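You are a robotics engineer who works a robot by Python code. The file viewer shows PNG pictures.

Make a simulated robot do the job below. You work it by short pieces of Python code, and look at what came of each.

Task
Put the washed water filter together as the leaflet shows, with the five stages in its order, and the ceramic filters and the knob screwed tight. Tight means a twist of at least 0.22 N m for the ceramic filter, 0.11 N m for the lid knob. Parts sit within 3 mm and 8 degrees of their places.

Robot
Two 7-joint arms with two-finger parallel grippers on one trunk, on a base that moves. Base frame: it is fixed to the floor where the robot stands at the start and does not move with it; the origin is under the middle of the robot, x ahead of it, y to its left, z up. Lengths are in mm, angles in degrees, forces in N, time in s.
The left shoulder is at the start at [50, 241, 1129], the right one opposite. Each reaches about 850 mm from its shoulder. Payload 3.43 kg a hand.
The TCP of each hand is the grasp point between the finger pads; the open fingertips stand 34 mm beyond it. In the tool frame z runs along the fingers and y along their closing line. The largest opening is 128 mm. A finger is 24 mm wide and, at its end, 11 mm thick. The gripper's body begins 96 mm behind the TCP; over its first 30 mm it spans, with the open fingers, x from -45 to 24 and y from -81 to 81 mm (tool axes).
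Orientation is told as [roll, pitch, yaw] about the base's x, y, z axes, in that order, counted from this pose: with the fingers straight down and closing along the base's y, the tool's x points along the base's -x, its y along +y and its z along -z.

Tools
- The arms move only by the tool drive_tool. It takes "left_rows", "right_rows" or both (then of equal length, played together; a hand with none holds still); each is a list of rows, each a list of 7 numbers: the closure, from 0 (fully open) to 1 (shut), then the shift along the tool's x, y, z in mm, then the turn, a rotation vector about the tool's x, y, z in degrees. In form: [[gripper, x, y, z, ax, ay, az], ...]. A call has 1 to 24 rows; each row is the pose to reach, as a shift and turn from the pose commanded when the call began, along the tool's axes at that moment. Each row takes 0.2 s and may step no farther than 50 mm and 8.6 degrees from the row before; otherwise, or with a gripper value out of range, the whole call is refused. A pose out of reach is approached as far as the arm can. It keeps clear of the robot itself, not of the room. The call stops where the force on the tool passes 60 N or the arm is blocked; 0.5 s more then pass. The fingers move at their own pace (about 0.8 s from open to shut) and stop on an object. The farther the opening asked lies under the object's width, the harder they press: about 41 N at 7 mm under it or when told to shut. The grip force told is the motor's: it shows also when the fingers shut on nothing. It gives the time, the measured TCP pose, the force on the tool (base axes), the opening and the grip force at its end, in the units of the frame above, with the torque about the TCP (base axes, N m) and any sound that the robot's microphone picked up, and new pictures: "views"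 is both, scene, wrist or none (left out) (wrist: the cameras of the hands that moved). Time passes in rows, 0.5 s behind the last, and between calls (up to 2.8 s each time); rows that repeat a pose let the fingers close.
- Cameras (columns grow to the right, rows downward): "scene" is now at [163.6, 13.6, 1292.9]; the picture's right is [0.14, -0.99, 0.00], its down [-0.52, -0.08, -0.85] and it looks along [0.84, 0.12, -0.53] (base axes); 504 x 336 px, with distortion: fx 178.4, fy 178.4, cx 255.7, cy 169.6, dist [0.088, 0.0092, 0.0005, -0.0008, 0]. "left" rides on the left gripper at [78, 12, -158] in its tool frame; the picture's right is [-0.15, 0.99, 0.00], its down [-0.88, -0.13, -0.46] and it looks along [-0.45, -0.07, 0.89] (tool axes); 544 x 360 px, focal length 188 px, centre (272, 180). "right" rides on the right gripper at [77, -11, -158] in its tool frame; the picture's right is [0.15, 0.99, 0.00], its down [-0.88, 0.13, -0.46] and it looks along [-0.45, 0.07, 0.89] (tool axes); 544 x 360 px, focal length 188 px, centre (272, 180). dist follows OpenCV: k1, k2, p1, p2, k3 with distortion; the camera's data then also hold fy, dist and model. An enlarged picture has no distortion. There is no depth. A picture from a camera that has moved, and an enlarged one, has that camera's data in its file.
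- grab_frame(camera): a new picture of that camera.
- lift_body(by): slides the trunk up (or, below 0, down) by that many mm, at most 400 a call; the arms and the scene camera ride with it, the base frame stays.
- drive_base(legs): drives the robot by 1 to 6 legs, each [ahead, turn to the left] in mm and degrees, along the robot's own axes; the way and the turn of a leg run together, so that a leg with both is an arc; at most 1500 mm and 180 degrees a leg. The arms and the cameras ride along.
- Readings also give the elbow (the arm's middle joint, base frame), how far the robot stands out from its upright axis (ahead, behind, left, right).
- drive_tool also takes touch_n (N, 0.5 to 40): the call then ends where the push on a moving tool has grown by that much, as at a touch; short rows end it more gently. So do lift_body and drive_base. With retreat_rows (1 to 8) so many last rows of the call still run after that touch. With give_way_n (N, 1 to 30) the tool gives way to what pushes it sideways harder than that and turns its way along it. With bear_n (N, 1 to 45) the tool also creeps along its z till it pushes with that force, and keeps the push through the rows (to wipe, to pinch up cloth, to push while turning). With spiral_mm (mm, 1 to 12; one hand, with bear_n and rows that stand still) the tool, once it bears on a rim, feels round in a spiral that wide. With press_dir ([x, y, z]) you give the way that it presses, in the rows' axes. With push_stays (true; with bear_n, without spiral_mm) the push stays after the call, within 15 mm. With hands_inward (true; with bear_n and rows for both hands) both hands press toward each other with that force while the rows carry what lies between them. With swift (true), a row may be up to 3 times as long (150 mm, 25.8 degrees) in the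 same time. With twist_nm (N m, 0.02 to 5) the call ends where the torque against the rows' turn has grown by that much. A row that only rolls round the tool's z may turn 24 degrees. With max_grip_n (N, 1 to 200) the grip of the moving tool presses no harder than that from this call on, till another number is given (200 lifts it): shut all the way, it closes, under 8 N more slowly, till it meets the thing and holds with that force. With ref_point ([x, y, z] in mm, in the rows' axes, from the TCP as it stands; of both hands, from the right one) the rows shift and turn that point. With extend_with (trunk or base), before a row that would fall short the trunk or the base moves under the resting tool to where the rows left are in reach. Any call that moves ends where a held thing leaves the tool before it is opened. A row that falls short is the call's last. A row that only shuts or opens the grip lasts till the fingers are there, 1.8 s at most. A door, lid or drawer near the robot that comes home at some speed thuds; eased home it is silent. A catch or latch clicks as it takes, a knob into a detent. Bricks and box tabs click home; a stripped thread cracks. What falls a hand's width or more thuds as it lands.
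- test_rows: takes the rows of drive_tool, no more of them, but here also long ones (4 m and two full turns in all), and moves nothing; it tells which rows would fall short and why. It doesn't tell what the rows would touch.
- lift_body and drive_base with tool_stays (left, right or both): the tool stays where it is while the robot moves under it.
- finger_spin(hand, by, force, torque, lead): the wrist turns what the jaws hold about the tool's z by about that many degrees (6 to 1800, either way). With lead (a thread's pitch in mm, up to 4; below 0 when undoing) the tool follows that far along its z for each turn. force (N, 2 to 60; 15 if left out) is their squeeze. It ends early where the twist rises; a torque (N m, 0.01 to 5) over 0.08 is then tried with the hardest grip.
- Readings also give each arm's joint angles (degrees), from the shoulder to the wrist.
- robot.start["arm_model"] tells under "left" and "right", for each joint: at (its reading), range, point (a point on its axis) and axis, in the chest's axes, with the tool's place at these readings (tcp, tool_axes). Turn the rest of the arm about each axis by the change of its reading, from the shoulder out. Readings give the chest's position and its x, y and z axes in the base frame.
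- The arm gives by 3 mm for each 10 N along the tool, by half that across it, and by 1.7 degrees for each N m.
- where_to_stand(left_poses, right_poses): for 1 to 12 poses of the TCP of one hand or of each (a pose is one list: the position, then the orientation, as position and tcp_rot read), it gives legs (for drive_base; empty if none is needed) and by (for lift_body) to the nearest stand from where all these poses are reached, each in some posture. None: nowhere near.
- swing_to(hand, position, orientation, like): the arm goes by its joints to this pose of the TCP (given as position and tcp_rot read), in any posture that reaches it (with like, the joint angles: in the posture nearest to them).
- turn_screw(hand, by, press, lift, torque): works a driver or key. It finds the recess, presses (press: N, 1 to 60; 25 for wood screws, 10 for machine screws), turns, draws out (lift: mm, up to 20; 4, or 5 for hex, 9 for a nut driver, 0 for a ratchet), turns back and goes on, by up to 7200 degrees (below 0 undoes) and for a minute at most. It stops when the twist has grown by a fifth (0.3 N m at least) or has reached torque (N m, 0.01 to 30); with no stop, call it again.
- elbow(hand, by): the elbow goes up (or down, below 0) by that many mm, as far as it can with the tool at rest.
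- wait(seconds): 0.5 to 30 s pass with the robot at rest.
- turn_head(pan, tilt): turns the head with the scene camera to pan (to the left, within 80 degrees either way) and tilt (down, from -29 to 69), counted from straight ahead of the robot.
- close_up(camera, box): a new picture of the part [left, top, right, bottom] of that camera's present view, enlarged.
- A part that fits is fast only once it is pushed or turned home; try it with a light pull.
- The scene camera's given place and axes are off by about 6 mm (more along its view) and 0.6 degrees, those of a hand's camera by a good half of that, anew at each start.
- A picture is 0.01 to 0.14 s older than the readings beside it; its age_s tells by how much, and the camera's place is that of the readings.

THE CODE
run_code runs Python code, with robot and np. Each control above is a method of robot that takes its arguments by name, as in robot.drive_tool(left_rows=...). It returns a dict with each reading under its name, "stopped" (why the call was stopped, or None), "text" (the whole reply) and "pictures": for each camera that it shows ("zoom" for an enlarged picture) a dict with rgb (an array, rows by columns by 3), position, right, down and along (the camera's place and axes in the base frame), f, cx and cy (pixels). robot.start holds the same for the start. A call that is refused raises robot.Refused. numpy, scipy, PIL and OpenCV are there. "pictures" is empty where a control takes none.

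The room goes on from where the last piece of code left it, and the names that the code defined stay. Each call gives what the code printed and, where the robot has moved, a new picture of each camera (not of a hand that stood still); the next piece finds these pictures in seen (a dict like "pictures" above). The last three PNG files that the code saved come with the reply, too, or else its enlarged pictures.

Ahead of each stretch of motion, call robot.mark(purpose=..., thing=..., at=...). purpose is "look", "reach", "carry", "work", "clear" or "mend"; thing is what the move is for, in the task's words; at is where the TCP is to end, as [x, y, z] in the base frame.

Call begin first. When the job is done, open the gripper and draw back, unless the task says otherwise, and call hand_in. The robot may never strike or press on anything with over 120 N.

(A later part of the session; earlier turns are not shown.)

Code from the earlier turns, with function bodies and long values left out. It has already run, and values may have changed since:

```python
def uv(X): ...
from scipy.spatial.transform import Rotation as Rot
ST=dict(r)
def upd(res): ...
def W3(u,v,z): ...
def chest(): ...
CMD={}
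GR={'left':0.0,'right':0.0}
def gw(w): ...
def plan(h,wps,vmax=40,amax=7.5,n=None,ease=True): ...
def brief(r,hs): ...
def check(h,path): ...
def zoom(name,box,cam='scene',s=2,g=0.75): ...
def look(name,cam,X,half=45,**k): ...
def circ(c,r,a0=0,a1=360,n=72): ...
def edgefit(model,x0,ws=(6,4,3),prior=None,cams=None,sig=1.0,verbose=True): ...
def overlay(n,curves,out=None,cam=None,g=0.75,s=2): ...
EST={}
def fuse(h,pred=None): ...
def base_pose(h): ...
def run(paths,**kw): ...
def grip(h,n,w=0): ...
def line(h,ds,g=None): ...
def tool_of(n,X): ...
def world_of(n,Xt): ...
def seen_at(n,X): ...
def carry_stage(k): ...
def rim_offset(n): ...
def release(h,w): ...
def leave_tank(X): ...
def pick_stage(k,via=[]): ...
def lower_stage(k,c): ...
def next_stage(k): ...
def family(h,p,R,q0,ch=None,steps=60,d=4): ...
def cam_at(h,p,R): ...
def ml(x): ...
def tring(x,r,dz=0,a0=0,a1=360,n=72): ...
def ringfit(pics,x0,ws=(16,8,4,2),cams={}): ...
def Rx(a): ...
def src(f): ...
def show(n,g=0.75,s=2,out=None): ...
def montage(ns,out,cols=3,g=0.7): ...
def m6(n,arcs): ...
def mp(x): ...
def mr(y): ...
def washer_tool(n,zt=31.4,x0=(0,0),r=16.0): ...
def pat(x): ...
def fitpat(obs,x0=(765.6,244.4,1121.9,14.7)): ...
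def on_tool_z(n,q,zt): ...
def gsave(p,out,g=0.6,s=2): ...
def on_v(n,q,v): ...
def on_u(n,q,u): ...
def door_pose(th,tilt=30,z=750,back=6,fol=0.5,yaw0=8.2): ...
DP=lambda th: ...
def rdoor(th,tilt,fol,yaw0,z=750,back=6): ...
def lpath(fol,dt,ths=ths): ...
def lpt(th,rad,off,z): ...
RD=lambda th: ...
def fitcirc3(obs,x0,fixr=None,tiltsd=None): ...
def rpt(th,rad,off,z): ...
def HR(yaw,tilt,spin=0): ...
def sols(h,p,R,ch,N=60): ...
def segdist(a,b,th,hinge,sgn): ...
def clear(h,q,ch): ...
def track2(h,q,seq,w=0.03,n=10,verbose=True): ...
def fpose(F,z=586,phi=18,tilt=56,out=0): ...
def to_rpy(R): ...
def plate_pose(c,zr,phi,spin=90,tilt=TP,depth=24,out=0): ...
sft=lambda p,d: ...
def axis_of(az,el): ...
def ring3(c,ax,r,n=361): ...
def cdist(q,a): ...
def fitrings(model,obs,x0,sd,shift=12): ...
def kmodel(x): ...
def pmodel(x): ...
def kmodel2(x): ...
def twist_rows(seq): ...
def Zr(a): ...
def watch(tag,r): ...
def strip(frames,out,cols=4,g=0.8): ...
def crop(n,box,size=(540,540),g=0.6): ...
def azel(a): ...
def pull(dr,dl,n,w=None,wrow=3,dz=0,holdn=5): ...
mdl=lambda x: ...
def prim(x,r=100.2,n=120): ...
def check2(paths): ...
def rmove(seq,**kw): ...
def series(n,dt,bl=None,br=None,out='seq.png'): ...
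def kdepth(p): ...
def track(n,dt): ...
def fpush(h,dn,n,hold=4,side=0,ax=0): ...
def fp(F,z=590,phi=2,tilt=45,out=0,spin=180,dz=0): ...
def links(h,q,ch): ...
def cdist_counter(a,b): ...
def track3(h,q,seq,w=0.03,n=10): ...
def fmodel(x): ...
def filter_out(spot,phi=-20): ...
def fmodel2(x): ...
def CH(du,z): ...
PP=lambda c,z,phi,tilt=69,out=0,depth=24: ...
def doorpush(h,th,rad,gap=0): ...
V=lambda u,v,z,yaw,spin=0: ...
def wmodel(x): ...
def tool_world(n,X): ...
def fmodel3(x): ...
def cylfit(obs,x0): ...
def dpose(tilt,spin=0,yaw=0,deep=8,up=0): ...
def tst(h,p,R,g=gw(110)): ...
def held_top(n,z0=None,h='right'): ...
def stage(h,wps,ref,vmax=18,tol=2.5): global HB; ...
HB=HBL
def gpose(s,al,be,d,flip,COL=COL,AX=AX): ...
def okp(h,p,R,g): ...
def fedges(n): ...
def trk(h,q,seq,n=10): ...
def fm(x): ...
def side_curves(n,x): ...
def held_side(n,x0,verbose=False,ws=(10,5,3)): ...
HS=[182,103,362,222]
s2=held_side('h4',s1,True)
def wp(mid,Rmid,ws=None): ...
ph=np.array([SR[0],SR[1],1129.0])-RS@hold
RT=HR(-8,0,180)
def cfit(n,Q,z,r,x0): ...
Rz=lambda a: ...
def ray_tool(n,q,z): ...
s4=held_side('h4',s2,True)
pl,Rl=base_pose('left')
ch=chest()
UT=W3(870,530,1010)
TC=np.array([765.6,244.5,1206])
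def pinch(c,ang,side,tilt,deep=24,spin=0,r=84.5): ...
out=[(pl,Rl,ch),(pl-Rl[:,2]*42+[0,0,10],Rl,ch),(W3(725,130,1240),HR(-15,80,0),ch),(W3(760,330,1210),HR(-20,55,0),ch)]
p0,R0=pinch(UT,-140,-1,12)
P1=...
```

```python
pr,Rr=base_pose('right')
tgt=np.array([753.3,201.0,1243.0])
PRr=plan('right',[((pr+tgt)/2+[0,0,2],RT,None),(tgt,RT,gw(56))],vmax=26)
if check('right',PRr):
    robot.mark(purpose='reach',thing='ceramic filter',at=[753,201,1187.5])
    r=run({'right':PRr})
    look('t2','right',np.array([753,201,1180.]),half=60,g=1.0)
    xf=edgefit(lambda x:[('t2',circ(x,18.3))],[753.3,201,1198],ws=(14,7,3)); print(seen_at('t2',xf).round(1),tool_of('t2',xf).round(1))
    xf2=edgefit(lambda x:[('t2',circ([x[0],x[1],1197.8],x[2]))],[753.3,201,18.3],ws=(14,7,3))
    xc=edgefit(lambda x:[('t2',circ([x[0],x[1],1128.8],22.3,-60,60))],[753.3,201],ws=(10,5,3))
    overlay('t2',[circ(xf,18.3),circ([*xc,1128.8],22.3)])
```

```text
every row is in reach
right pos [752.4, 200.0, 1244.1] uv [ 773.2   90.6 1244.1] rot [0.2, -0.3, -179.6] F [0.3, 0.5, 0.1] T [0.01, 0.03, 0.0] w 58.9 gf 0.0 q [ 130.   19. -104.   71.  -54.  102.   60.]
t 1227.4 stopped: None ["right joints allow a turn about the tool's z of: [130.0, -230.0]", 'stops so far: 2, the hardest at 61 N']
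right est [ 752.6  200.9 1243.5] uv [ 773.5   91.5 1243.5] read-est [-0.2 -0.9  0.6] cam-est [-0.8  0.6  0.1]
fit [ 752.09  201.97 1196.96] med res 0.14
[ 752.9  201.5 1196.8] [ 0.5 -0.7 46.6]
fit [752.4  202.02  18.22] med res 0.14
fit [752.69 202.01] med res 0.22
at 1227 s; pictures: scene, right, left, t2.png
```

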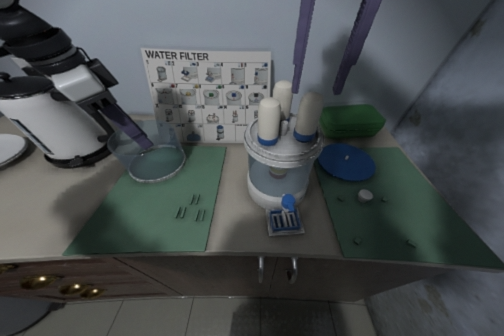

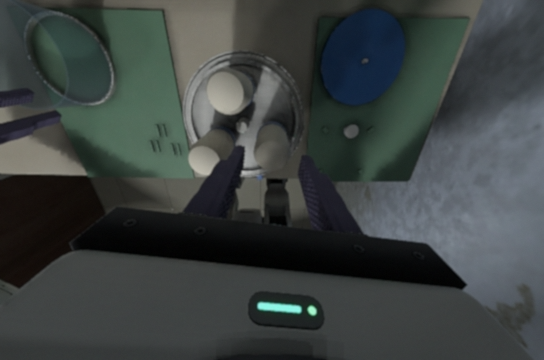

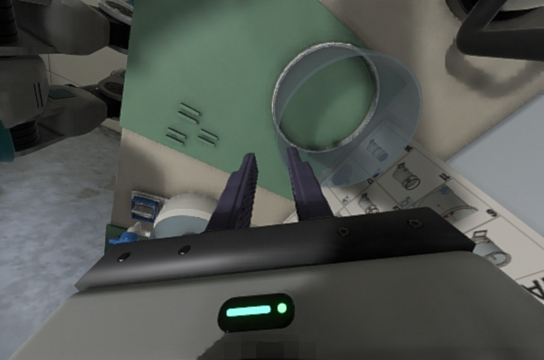

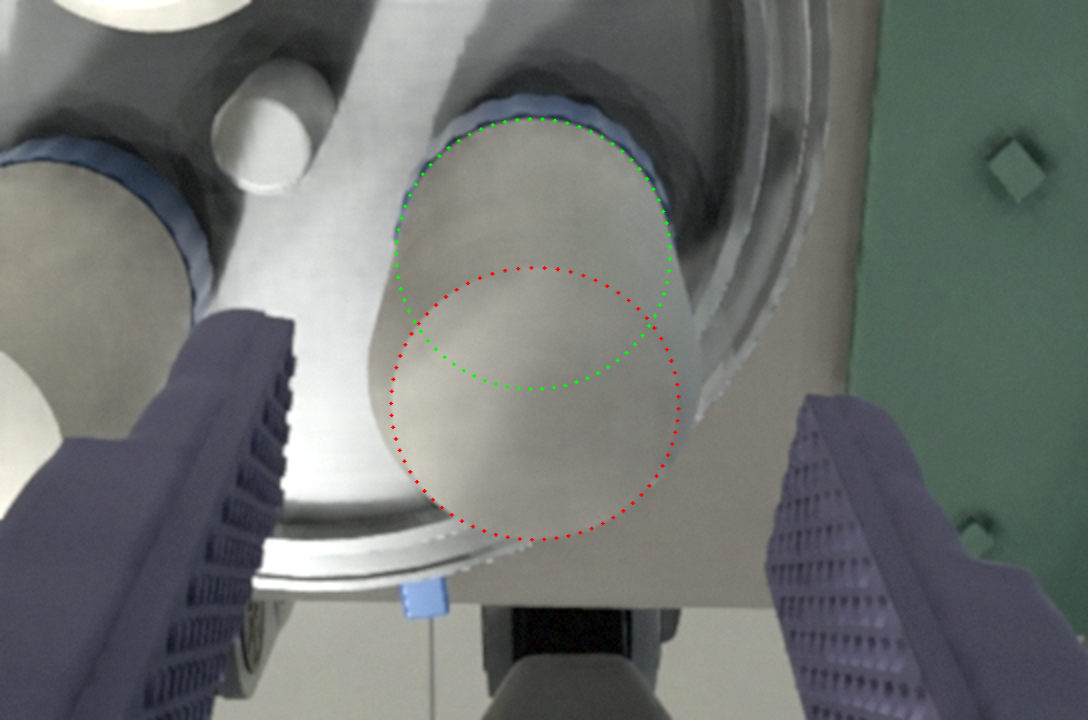

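```python
tg=np.array([753.2,201.5,1186.5])
r=run({'right':plan('right',[(tg,RT,gw(54))],n=6)})
zoom('h2',HB,'right',g=1.0); t=held_top('h2',[0,0,-10.5]); print(t)
if np.hypot(*t[:2])<2.2 and not r['stopped']:
    robot.mark(purpose='work',thing='ceramic filter',at=[753,201.5,1181])
    r=upd(robot.finger_spin(hand='right',by=1440,force=12,torque=0.32,lead=2)); brief(r,['right'])
    EST.clear(); CMD.clear(); fuse('left'); fuse('right'); GR['right']=gw(r['right_gripper_width'])
    look('s2','scene',np.array([750,235,1140.]),half=45); zoom('h2',HB,'right',g=1.0); t=held_top('h2',[0,0,-9.5]); print(t,'bottom',EST['right'][0][2]-84.5-t[2])
```

```text
right pos [753.6, 200.4, 1186.3] uv [ 774.5   90.9 1186.3] rot [0.0, 0.1, -179.6] F [-0.4, 0.3, -0.5] T [0.02, 0.04, -0.02] w 55.7 gf 0.0 q [ 127.   22. -107.   80.  -56.   94.   63.]
t 1229.4 stopped: None ["right joints allow a turn about the tool's z of: [130.0, -240.0]", 'stops so far: 2, the hardest at 61 N']
right est [ 753.2  200.7 1186.7] uv [ 774.1   91.2 1186.7] read-est [ 0.4 -0.3 -0.4] cam-est [-0.3 -0.8  0.5]
[ -0.53  -2.23 -11.66]
at 1229 s; pictures: scene, right, h2.png
```

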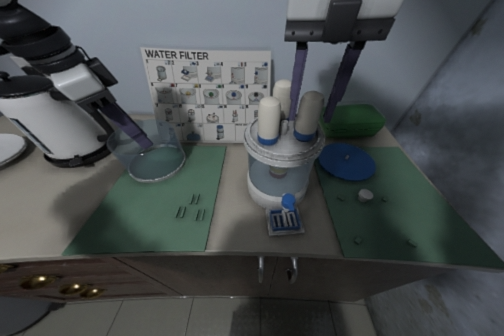

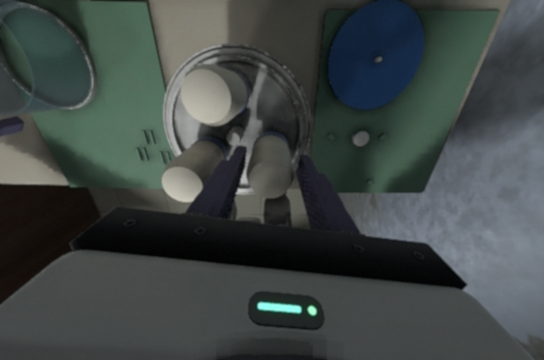

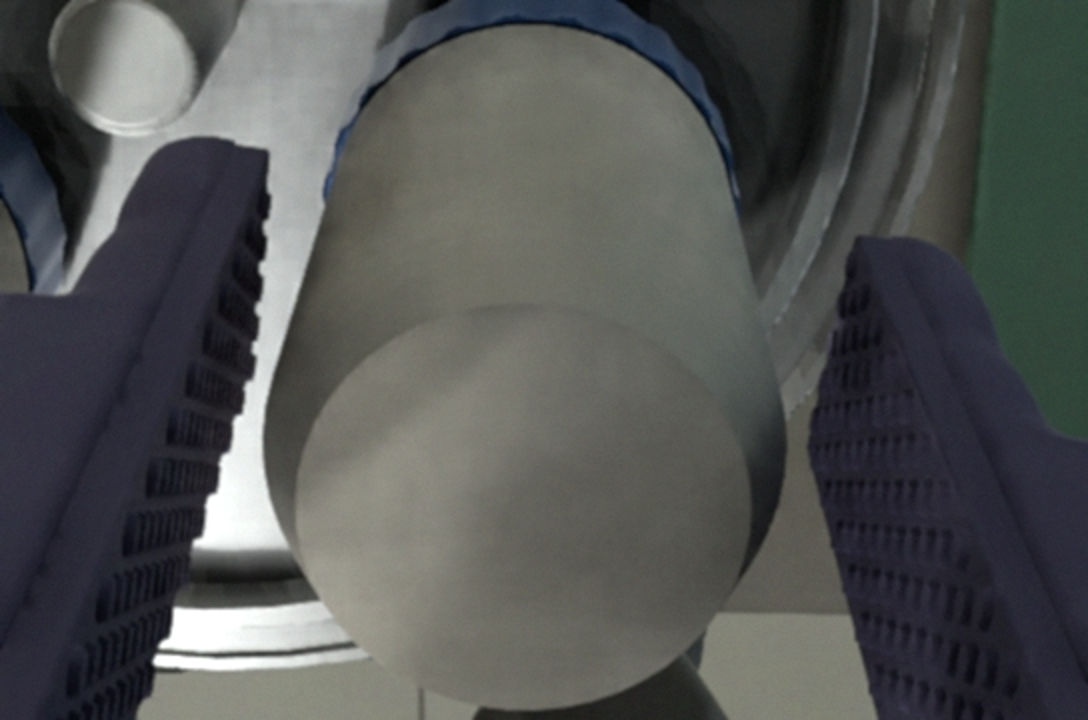

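```python
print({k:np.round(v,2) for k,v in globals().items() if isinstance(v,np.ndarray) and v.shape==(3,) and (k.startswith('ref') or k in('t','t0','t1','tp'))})
print(EST['right'][1].round(2))
overlay('h2',[np.array([world_of('h2',[x,y,34.4]) for x in np.linspace(-12,12,9) for y in (-27.85,27.85)]),np.array([world_of('h2',t+18.3*np.array([np.cos(a),np.sin(a),0])) for a in np.radians(np.arange(0,360,6))])])
```

```text
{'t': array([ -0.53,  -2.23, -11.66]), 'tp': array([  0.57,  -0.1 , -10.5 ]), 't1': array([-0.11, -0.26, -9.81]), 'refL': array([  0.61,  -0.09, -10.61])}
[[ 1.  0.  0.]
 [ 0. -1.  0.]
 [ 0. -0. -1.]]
at 1229 s; pictures: h2.png
```

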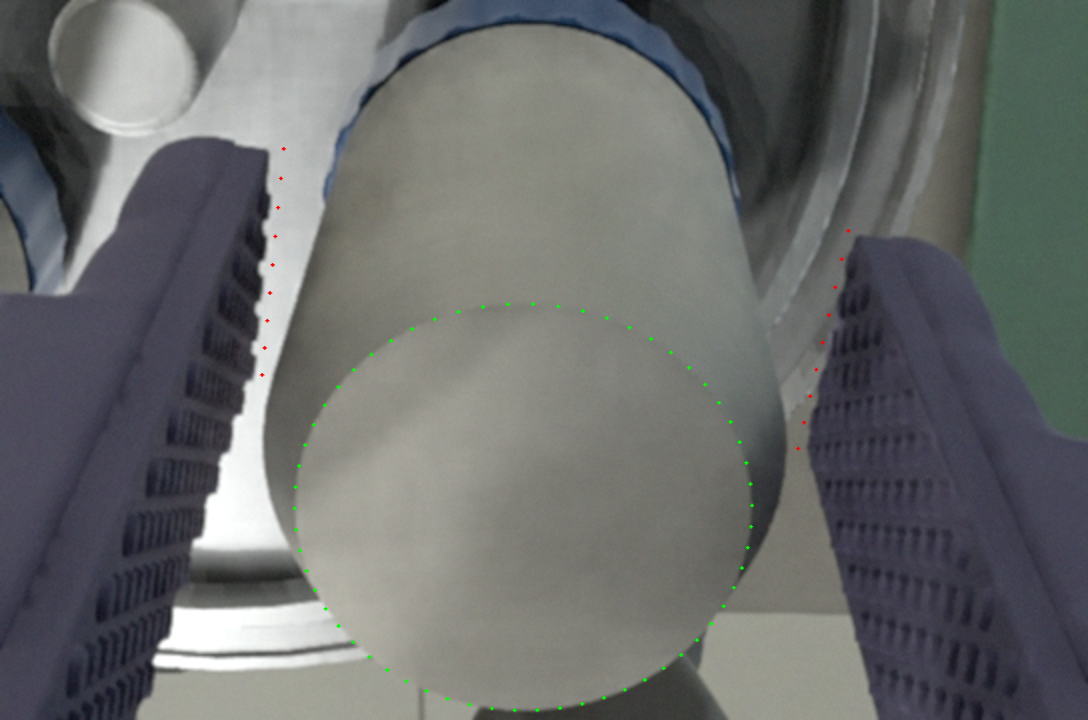

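```python
robot.mark(purpose='work',thing='ceramic filter',at=[753,202.5,1181])
r=run({'right':line('right',[(-0.4,1.9,0)],g=gw(50))})
zoom('h2',HB,'right',g=1.0); t=held_top('h2',[0,0,-10.5]); print(t)
if np.hypot(*t[:2])<1.6 and not r['stopped']:
    r=upd(robot.finger_spin(hand='right',by=1440,force=12,torque=0.32,lead=2)); brief(r,['right'])
    EST.clear(); CMD.clear(); fuse('left'); fuse('right'); GR['right']=gw(r['right_gripper_width'])
    look('s2','scene',np.array([750,235,1140.]),half=45); zoom('h2',HB,'right',g=1.0); t=held_top('h2',[0,0,-9.5]); print(t,'bottom',EST['right'][0][2]-84.5-t[2])
```

```text
right pos [753.9, 201.4, 1185.3] uv [ 774.9   91.8 1185.3] rot [0.0, 0.1, -179.6] F [0.1, 1.0, 0.3] T [-0.03, -0.01, 0.01] w 49.7 gf 0.0 q [ 127.   22. -107.   80.  -56.   94.   63.]
t 1230.2 stopped: None ["right joints allow a turn about the tool's z of: [130.0, -240.0]", 'stops so far: 2, the hardest at 61 N']
right est [ 752.4  201.9 1185.9] uv [ 773.5   92.5 1185.9] read-est [ 1.5 -0.5 -0.6] cam-est [-1.6 -0.5 -0.5]
[ -0.19   0.13 -12.5 ]
right pos [753.9, 201.8, 1181.9] uv [ 775.    92.2 1181.9] rot [0.0, -0.4, 76.0] F [0.4, 0.4, -0.2] T [-0.01, -0.01, 0.02] w 64.9 gf 0.1 q [114.  24. -88.  80. -70. 104. 172.]
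t 1298.7 stopped: None ['stops so far: 2, the hardest at 61 N', 'fingers rolled: 1010.0', 'strokes: 7']
left est [ 726.9  590.6 1094.6] uv [ 803.7  480.9 1094.6] read-est [ 0.   0.6 -1.2] cam-est [-0.  -0.4  0.9]
right est [ 753.4  201.9 1181.5] uv [ 774.5   92.4 1181.5] read-est [ 0.5 -0.1  0.4] cam-est [-0.4  0.1 -0.3]
[ -0.35  -0.19 -11.47] bottom 1108.4509305905272
at 1299 s; pictures: scene, right, s2.png, h2.png
```

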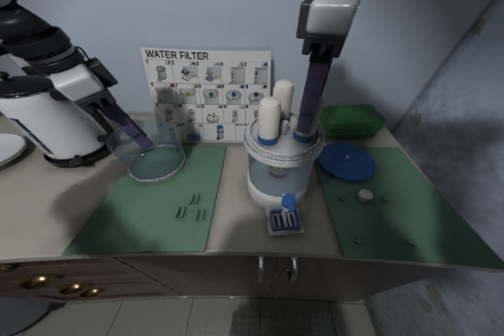

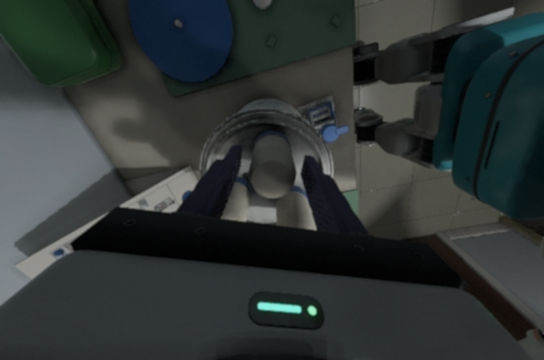

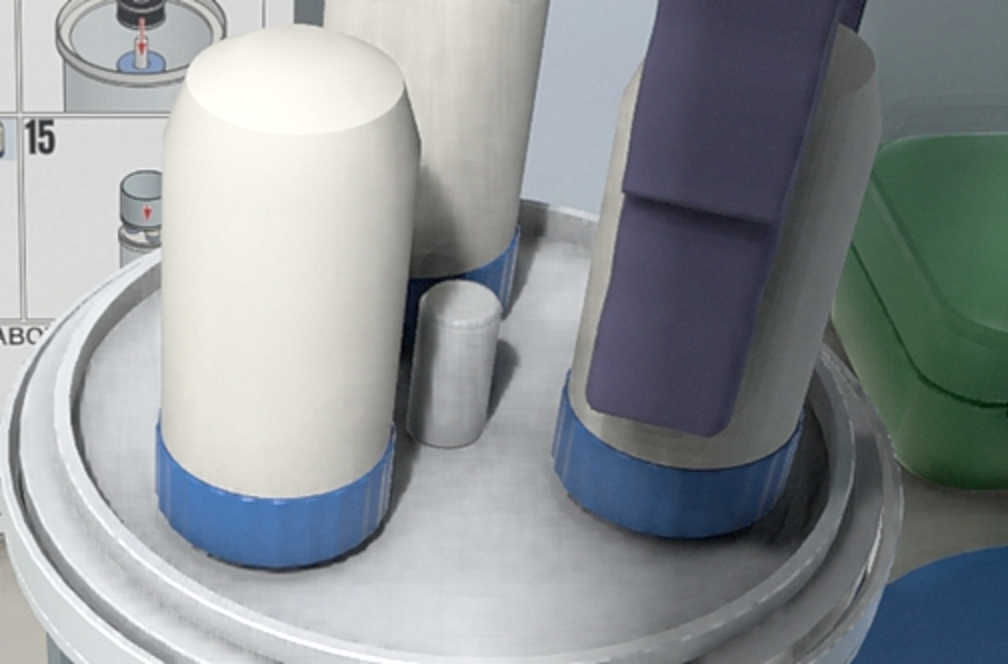

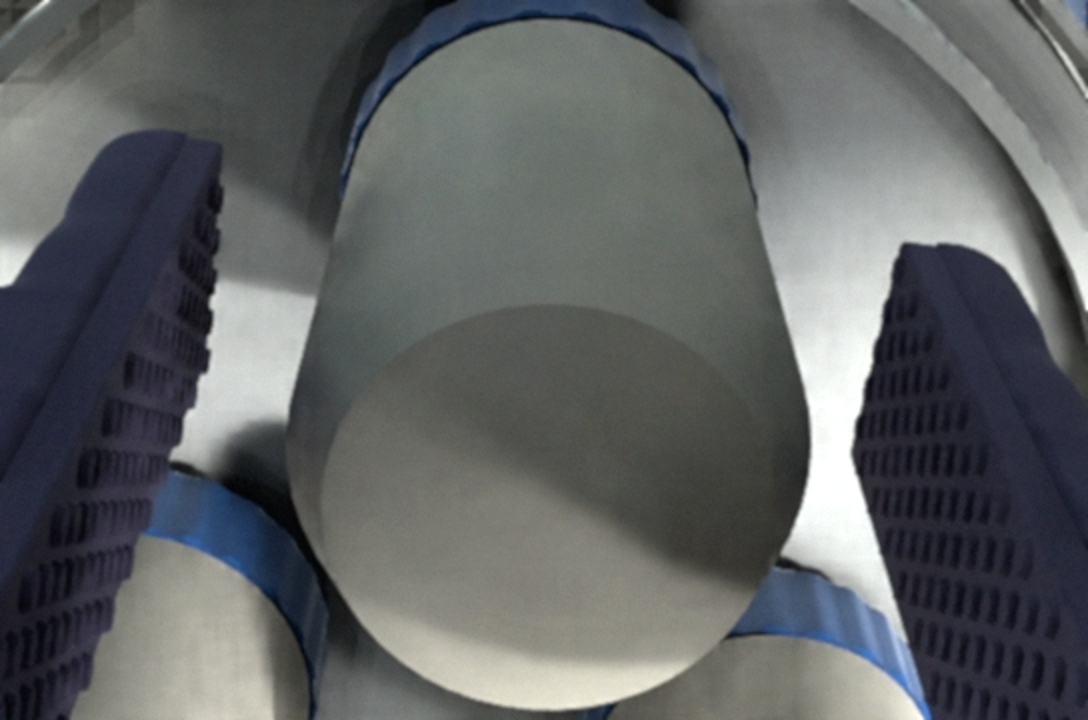

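```python
robot.mark(purpose='work',thing='ceramic filter',at=[753.5,202,1181])
r=upd(robot.finger_spin(hand='right',by=360,force=12,torque=0.32,lead=2)); brief(r,['right'])
EST.clear(); CMD.clear(); fuse('left'); fuse('right'); GR['right']=gw(r['right_gripper_width'])
look('s2','scene',np.array([750,235,1140.]),half=45); zoom('h2',HB,'right',g=1.0); t=held_top('h2',[0,0,-11]); print(t,'bottom',EST['right'][0][2]-84.5-t[2])
```

```text
right pos [754.2, 201.7, 1181.6] uv [ 775.3   92.1 1181.6] rot [-0.1, 0.0, -142.1] F [-0.2, 0.5, -0.3] T [0.0, 0.01, 0.02] w 64.8 gf 0.1 q [105.  22. -75.  80. -79. 112.  33.]
t 1323.7 stopped: the twist at the wrist rose to the torque asked for ['stops so far: 2, the hardest at 61 N', 'fingers rolled: 88.0', 'strokes: 3', 'stopped: the twist at the wrist rose to the torque asked for']
left est [ 726.9  590.6 1094.6] uv [ 803.7  480.9 1094.6] read-est [ 0.   0.6 -1.2] cam-est [-0.  -0.5  0.9]
right est [ 752.7  201.8 1181.2] uv [ 773.8   92.3 1181.2] read-est [ 1.5 -0.1  0.4] cam-est [-1.1  0.  -0.3]
[ -1.23  -0.27 -11.53] bottom 1108.2510659921752
at 1324 s; pictures: scene, right, s2.png, h2.png
```

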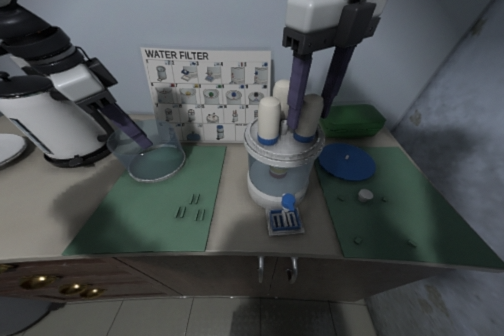

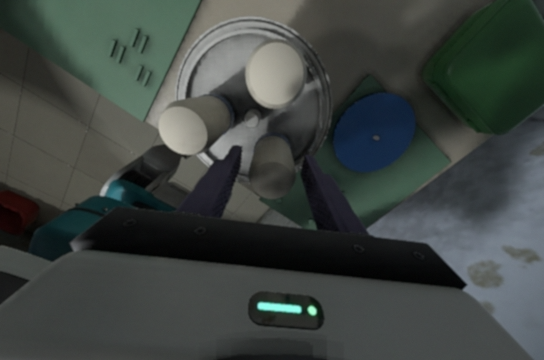

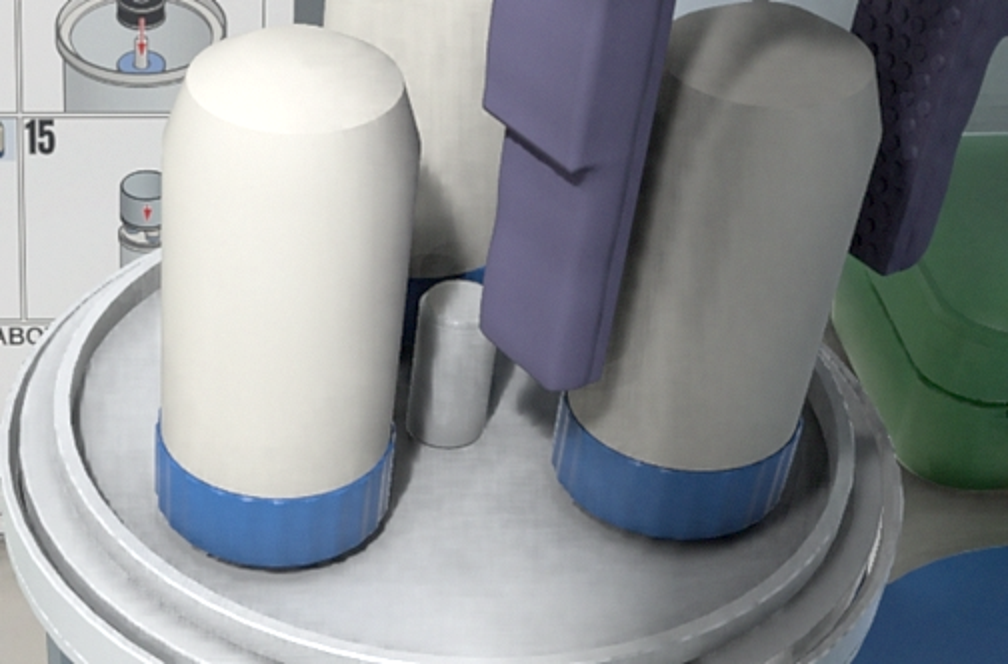

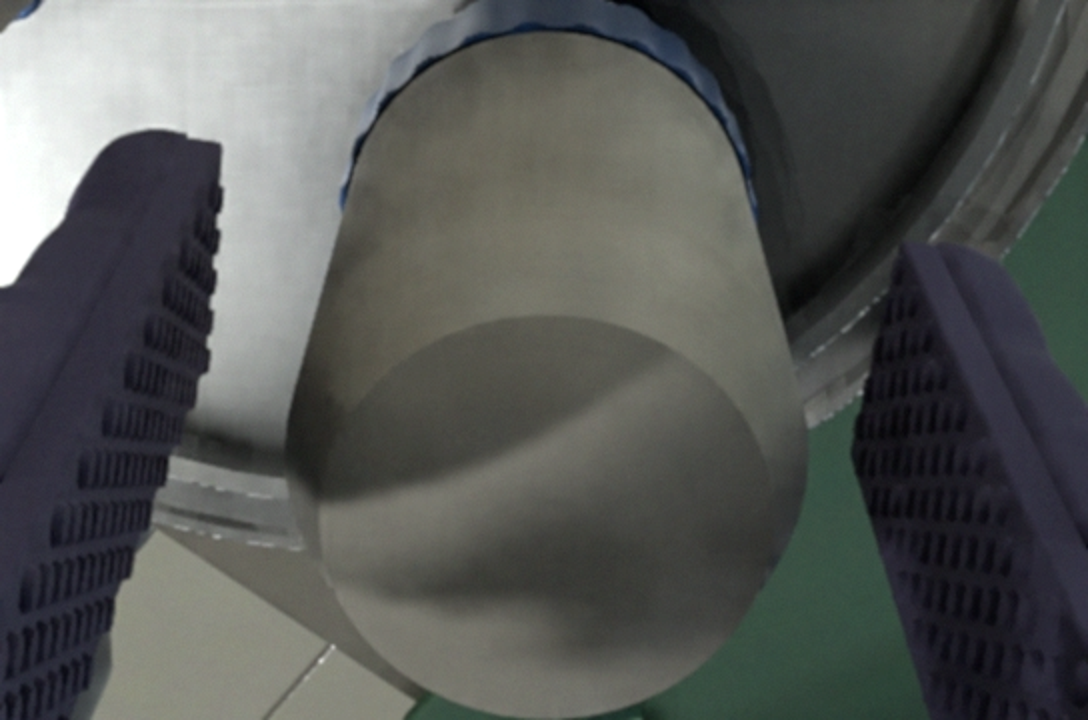

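```python
zoom('u1',[258,35,438,195],'left',g=0.8); zoom('u2',[98,112,198,190],'scene',g=0.8)
zoom('lf',[155,100,265,148],'scene',g=0.9)
```

```text
at 1324 s; pictures: u1.png, u2.png, lf.png
```

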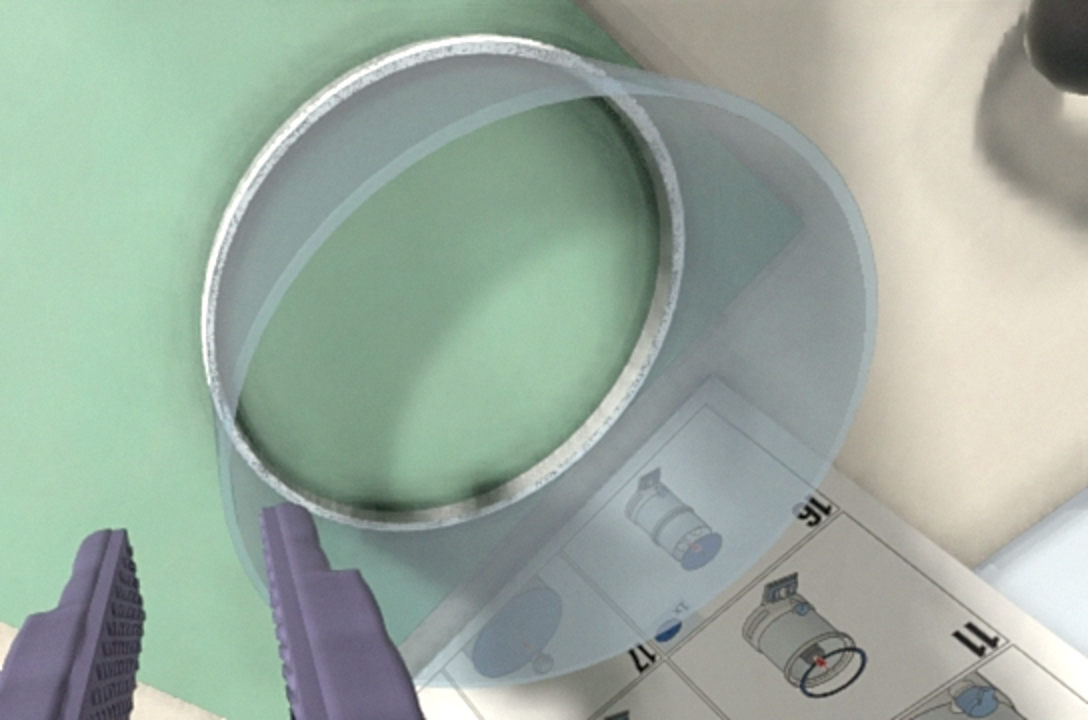

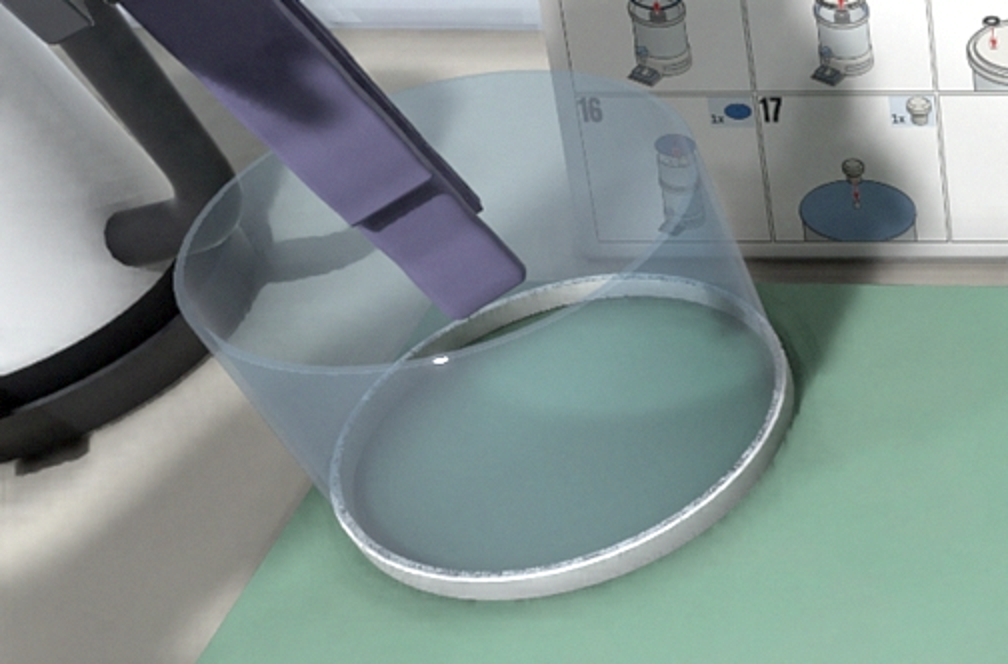

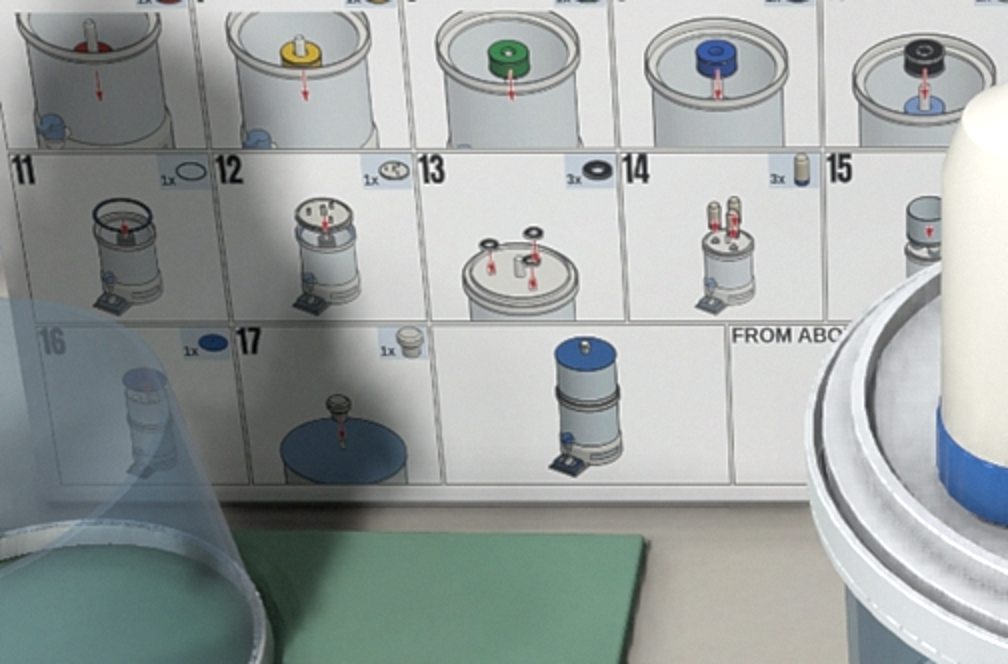

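```python
def tm(x):
    ez=np.array([0,0,1.]); c=lambda z:W3(x[0],x[1],z)
    return {'O':ring3(c(x[2]),ez,x[3]),'I':ring3(c(x[2]),ez,x[4]),'WB':ring3(c(x[8]),ez,x[5]),'WT':ring3(c(x[8]+x[6]),ez,x[5]),'WI':ring3(c(x[8]),ez,x[7])}
obs=[('u1','O',[(740,100),(820,160),(865,230),(877,300),(865,385),(830,470),(770,555),(690,620),(600,665),(490,687),(217,470),(232,540),(260,600),(240,360),(290,260),(360,188),(450,125),(540,90)]),
('u1','I',[(240,400),(262,330),(305,260),(370,195),(460,135),(550,103),(640,93),(740,112),(810,165),(855,235),(866,300)]),
('u1','WB',[(202,320),(215,245),(255,165),(320,97),(400,50),(480,34),(560,46)]),
('u1','WT',[(685,235),(672,315),(635,390),(570,460),(490,510),(400,530),(330,520)]),
('u1','WI',[(660,230),(648,305),(615,375),(555,445)]),
('u2','O',[(174,275),(195,215),(270,150),(400,92),(540,70),(640,90),(690,135),(215,348),(320,374),(440,364),(560,320),(650,250)]),
('u2','WB',[(345,540),(400,585),(500,600),(620,578),(720,520),(785,445),(795,400)]),
('u2','WT',[(335,470),(400,365),(500,300),(600,274),(700,282),(770,320)])]
XT=fitrings(tm,obs,[872,530,1010,86,83,87,9,83,908],[20,20,20,5,5,5,5,5,0.5],shift=4)
for n in ('u1','u2'): overlay(n,[v[::4] for v in tm(XT).values()])
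```

```text
[ 882.2  528.6 1022.7   85.6   83.1   86.9    9.    81.5  908.1] {'u1': [3.0, 1.0], 'u2': [-2.0, 0.0]} rms 1.07
at 1324 s; pictures: u1.png, u2.png
```

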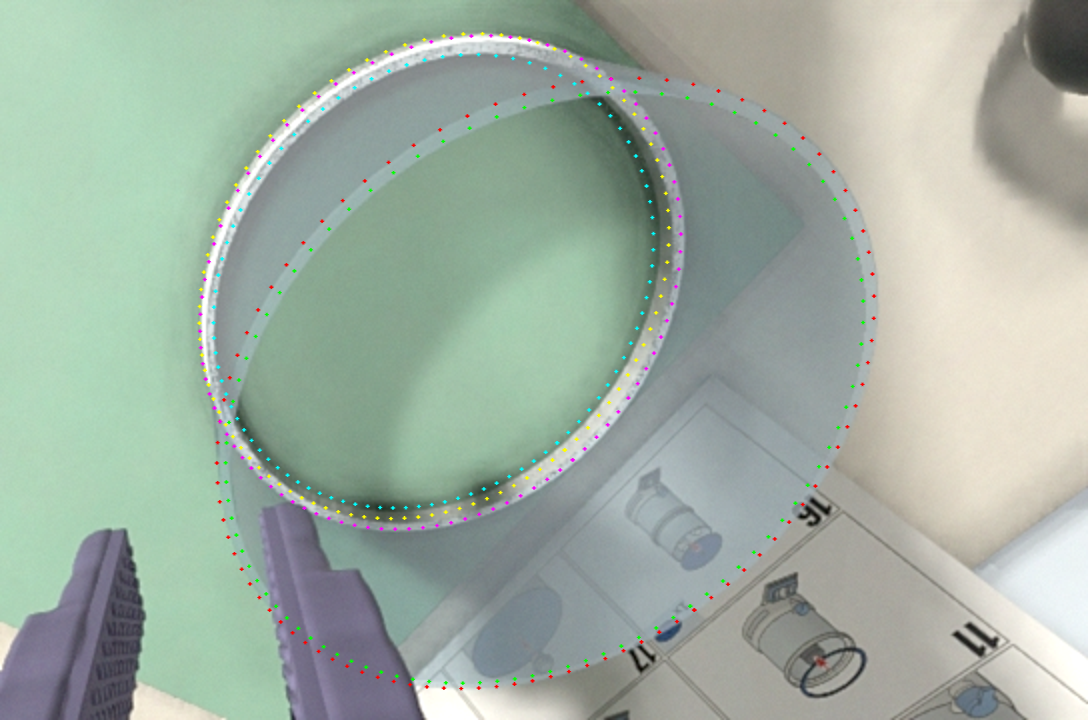

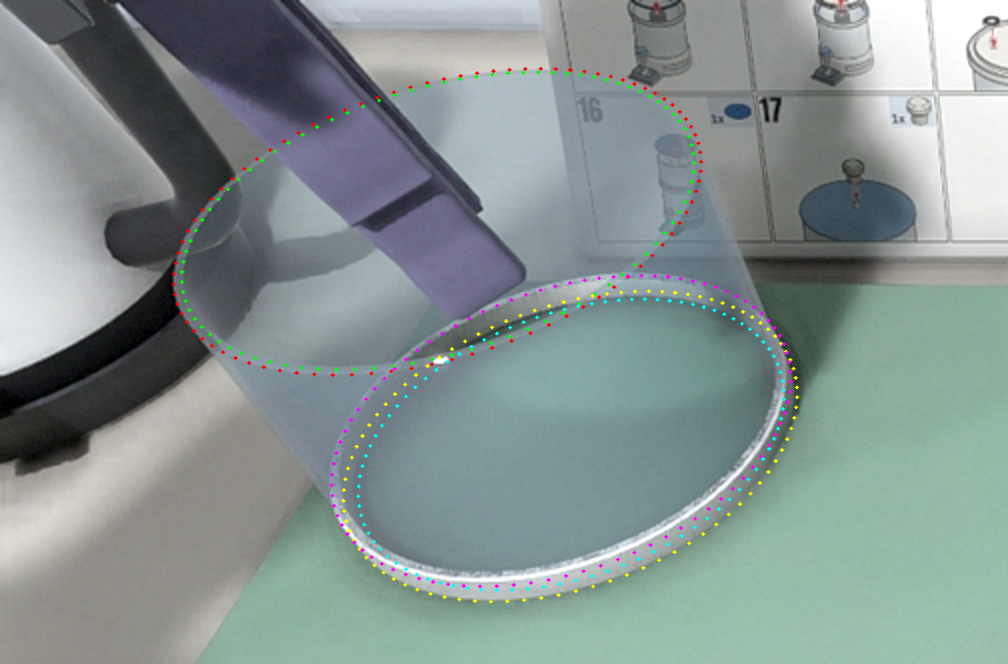

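```python
UT=seen_at('u1',W3(XT[0],XT[1],XT[2])); print(uv(UT))
p0,R0=pinch(UT,-140,-1,12,deep=28,r=84.0); print(uv(p0))
pr,Rr=base_pose('right'); pl,Rl=base_pose('left')
pw=W3(800,-62,1248)
PRr=plan('right',[(pr+[0,0,30],Rr,None),(pr+[1,-3,62],Rr,None),(W3(788,25,1252),HR(12,0,180),gw(50)),(pw,RT,gw(40))],vmax=26,amax=6)
PL=plan('left',[(p0+[0,0,40],R0,gw(24))],n=5)
if check2({'right':PRr,'left':PL}):
    robot.mark(purpose='reach',thing='upper tank',at=p0.round().tolist())
    r=run({'right':PRr,'left':PL})
    zoom('u1',[238,25,478,225],'left',g=0.8)
    overlay('u1',[circ(UT,85.6),circ(UT,83.1),circ(UT-[0,0,114.6],86.9)])
    zoom('u3',[232,110,352,190],'left',g=0.8)
    overlay('u3',[circ(UT,85.6,n=200),circ(UT,83.1,n=200),np.array([world_of('u3',[0,0,34.4])-[0,0,z] for z in range(0,14,2)])])
    look('p1','right',np.array([765.6,244.5,1130]),half=100,g=0.8)
```

```text
[ 882.1  529.1 1021.6]
[ 815.1  478.3 1027.3]
every row is in reach
right pos [801.4, 53.3, 1248.5] uv [ 800.8  -61.5 1248.5] rot [-0.1, 0.2, -179.4] F [0.4, -0.5, 0.4] T [-0.01, 0.01, -0.02] w 41.4 gf 0.1 q [ 130.   35. -108.   69.  -62.  108.   42.]
left pos [738.7, 590.0, 1066.6] uv [ 815.3  478.6 1066.6] rot [0.0, -11.8, -41.6] F [0.6, -0.3, -0.8] T [0.02, -0.03, 0.0] w 26.7 gf 0.0 q [  78.   49.  -57.   90.   84. -102.  -13.]
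t 1327.0 stopped: None ["left joints allow a turn about the tool's z of: [150.0, -180.0]", "right joints allow a turn about the tool's z of: [140.0, -210.0]", 'stops so far: 2, the hardest at 61 N']
right est [ 801.    53.4 1248.1] uv [ 800.5  -61.3 1248.1] read-est [ 0.4 -0.1  0.4] cam-est [ 0.2  1.  -0.1]
left est [ 738.7  590.  1066.9] uv [ 815.3  478.6 1066.9] read-est [ 0.   0.  -0.3] cam-est [ 0.1  0.4 -0.1]
at 1327 s; pictures: scene, right, left, u1.png, u3.png, p1.png
```

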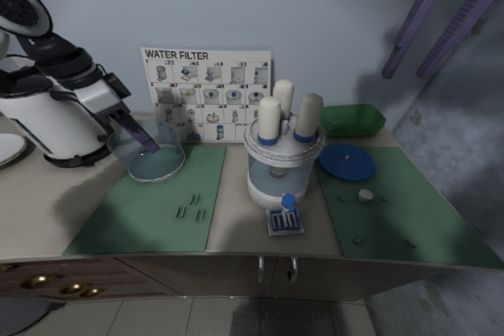

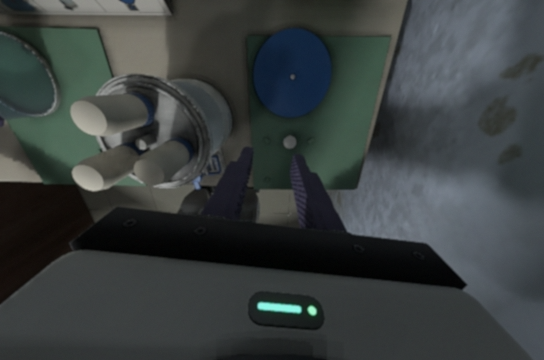

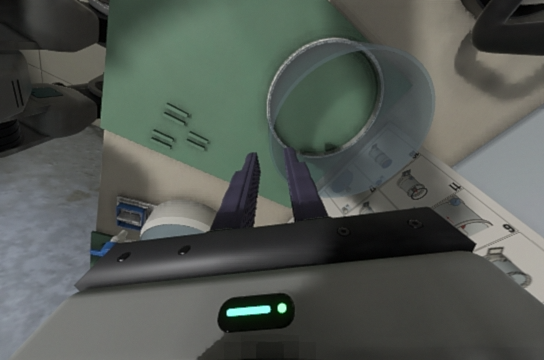

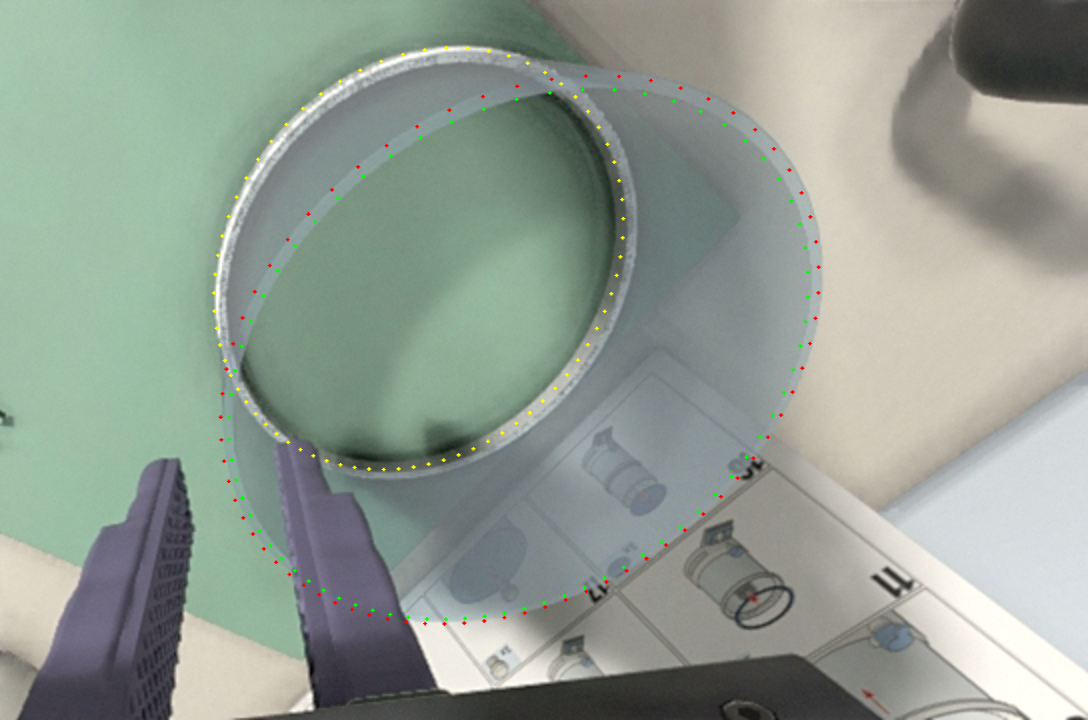

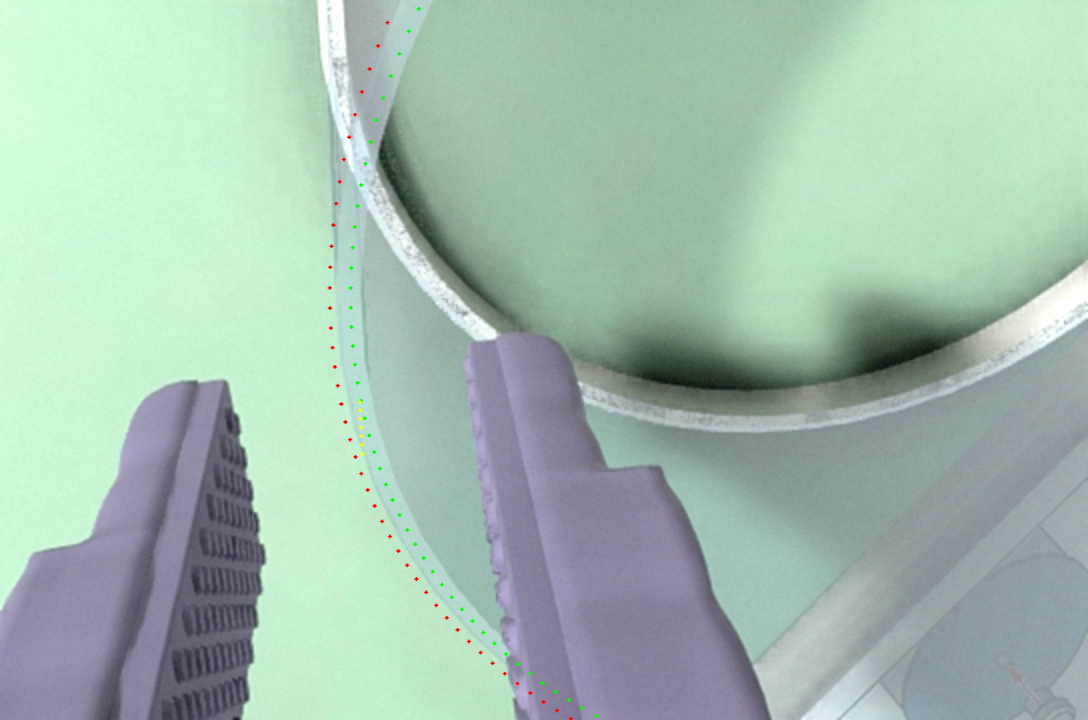

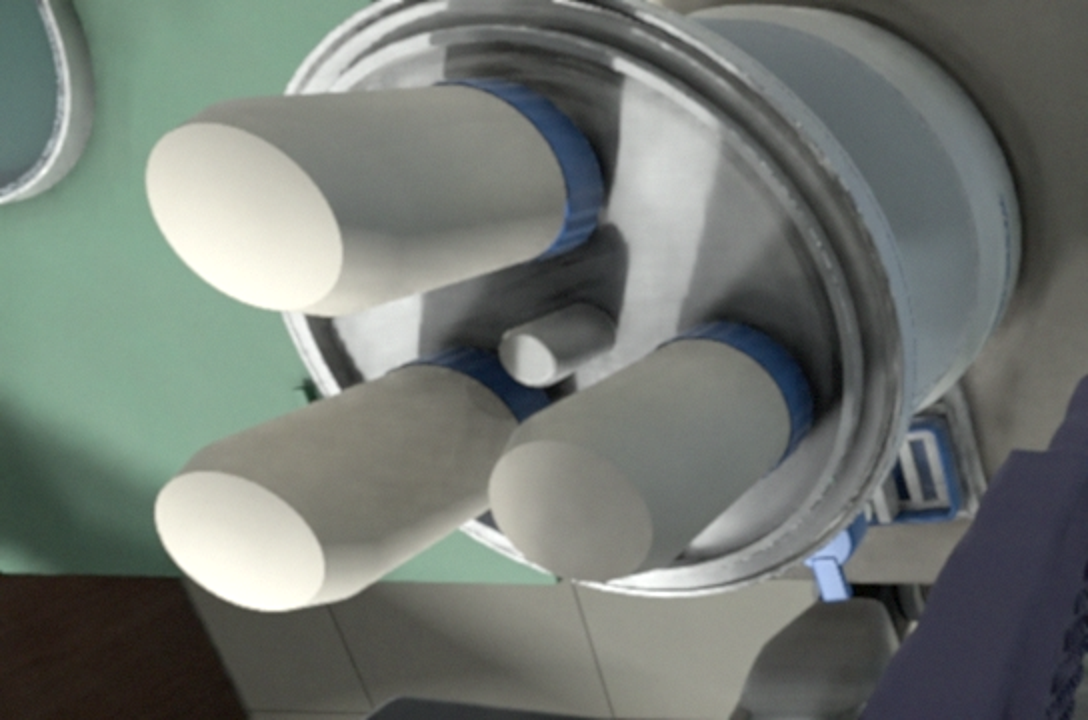

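```python
pg=p0+R0[:,1]*0.8
robot.mark(purpose='reach',thing='upper tank',at=pg.round().tolist())
r=run({'left':plan('left',[(pg,R0,gw(14))],n=4)})
grip('left',30,w=0)
HU=[238,20,498,230]
def tube_curves(n,x,vis=None):
    """x: top centre (3), tilt about world x,y; world coordinates"""
    ax=Rot.from_euler('xy',x[3:5],degrees=True).as_matrix()[:,2]; c=np.array(x[:3]); return c,ax
zoom('u4',HU,'left',g=0.8); overlay('u4',[circ(UT,85.6),circ(UT,83.1),circ(UT-[0,0,114.6],86.9)])
robot.mark(purpose='carry',thing='upper tank',at=(pg+[0,0,15]).round().tolist())
r=run({'left':plan('left',[(base_pose('left')[0]+[0,0,15],R0,None)],n=4)})
zoom('u5',HU,'left',g=0.8); overlay('u5',[circ(UT+[0,0,15],85.6),circ(UT+[0,0,15],83.1),circ(UT-[0,0,99.6],86.9)])
zoom('u2',[93,107,203,190],'scene',g=0.8); overlay('u2',[circ(UT+[0,0,15],85.6),circ(UT-[0,0,99.6],86.9)])
```

```text
left pos [741.1, 589.2, 1026.1] uv [ 817.6  477.5 1026.1] rot [0.0, -11.8, -41.6] F [0.5, -0.2, 0.7] T [-0.02, 0.02, -0.01] w 15.4 gf 0.1 q [ 73.  50. -58.  91.  82. -98. -14.]
t 1328.8 stopped: None ["left joints allow a turn about the tool's z of: [150.0, -190.0]", 'stops so far: 2, the hardest at 61 N']
left est [ 739.7  589.6 1026.9] uv [ 816.2  478.  1026.9] read-est [ 1.4 -0.4 -0.8] cam-est [-0.3 -0.6  0.2]
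left pos [740.7, 589.6, 1026.1] uv [ 817.2  477.9 1026.1] rot [0.2, -11.8, -41.9] F [-0.4, 0.2, 1.0] T [0.22, 0.12, 0.08] w 3.2 gf 24.6 q [ 73.  50. -58.  91.  82. -98. -14.]
t 1329.9 stopped: None ["left joints allow a turn about the tool's z of: [150.0, -190.0]", 'stops so far: 2, the hardest at 61 N']
left pos [738.9, 588.9, 1040.4] uv [ 815.3  477.5 1040.4] rot [-0.1, -11.7, -42.0] F [0.6, -0.2, -1.6] T [-0.11, 0.11, 0.01] w 3.7 gf 25.6 q [  74.   50.  -57.   91.   83. -100.  -14.]
t 1332.0 stopped: None ["left joints allow a turn about the tool's z of: [150.0, -190.0]", 'stops so far: 2, the hardest at 61 N']
left est [ 739.6  589.  1041.8] uv [ 816.   477.5 1041.8] read-est [-0.7 -0.1 -1.4] cam-est [ 0.4 -0.7  0.9]
at 1332 s; pictures: scene, left, u4.png, u5.png, u2.png
```

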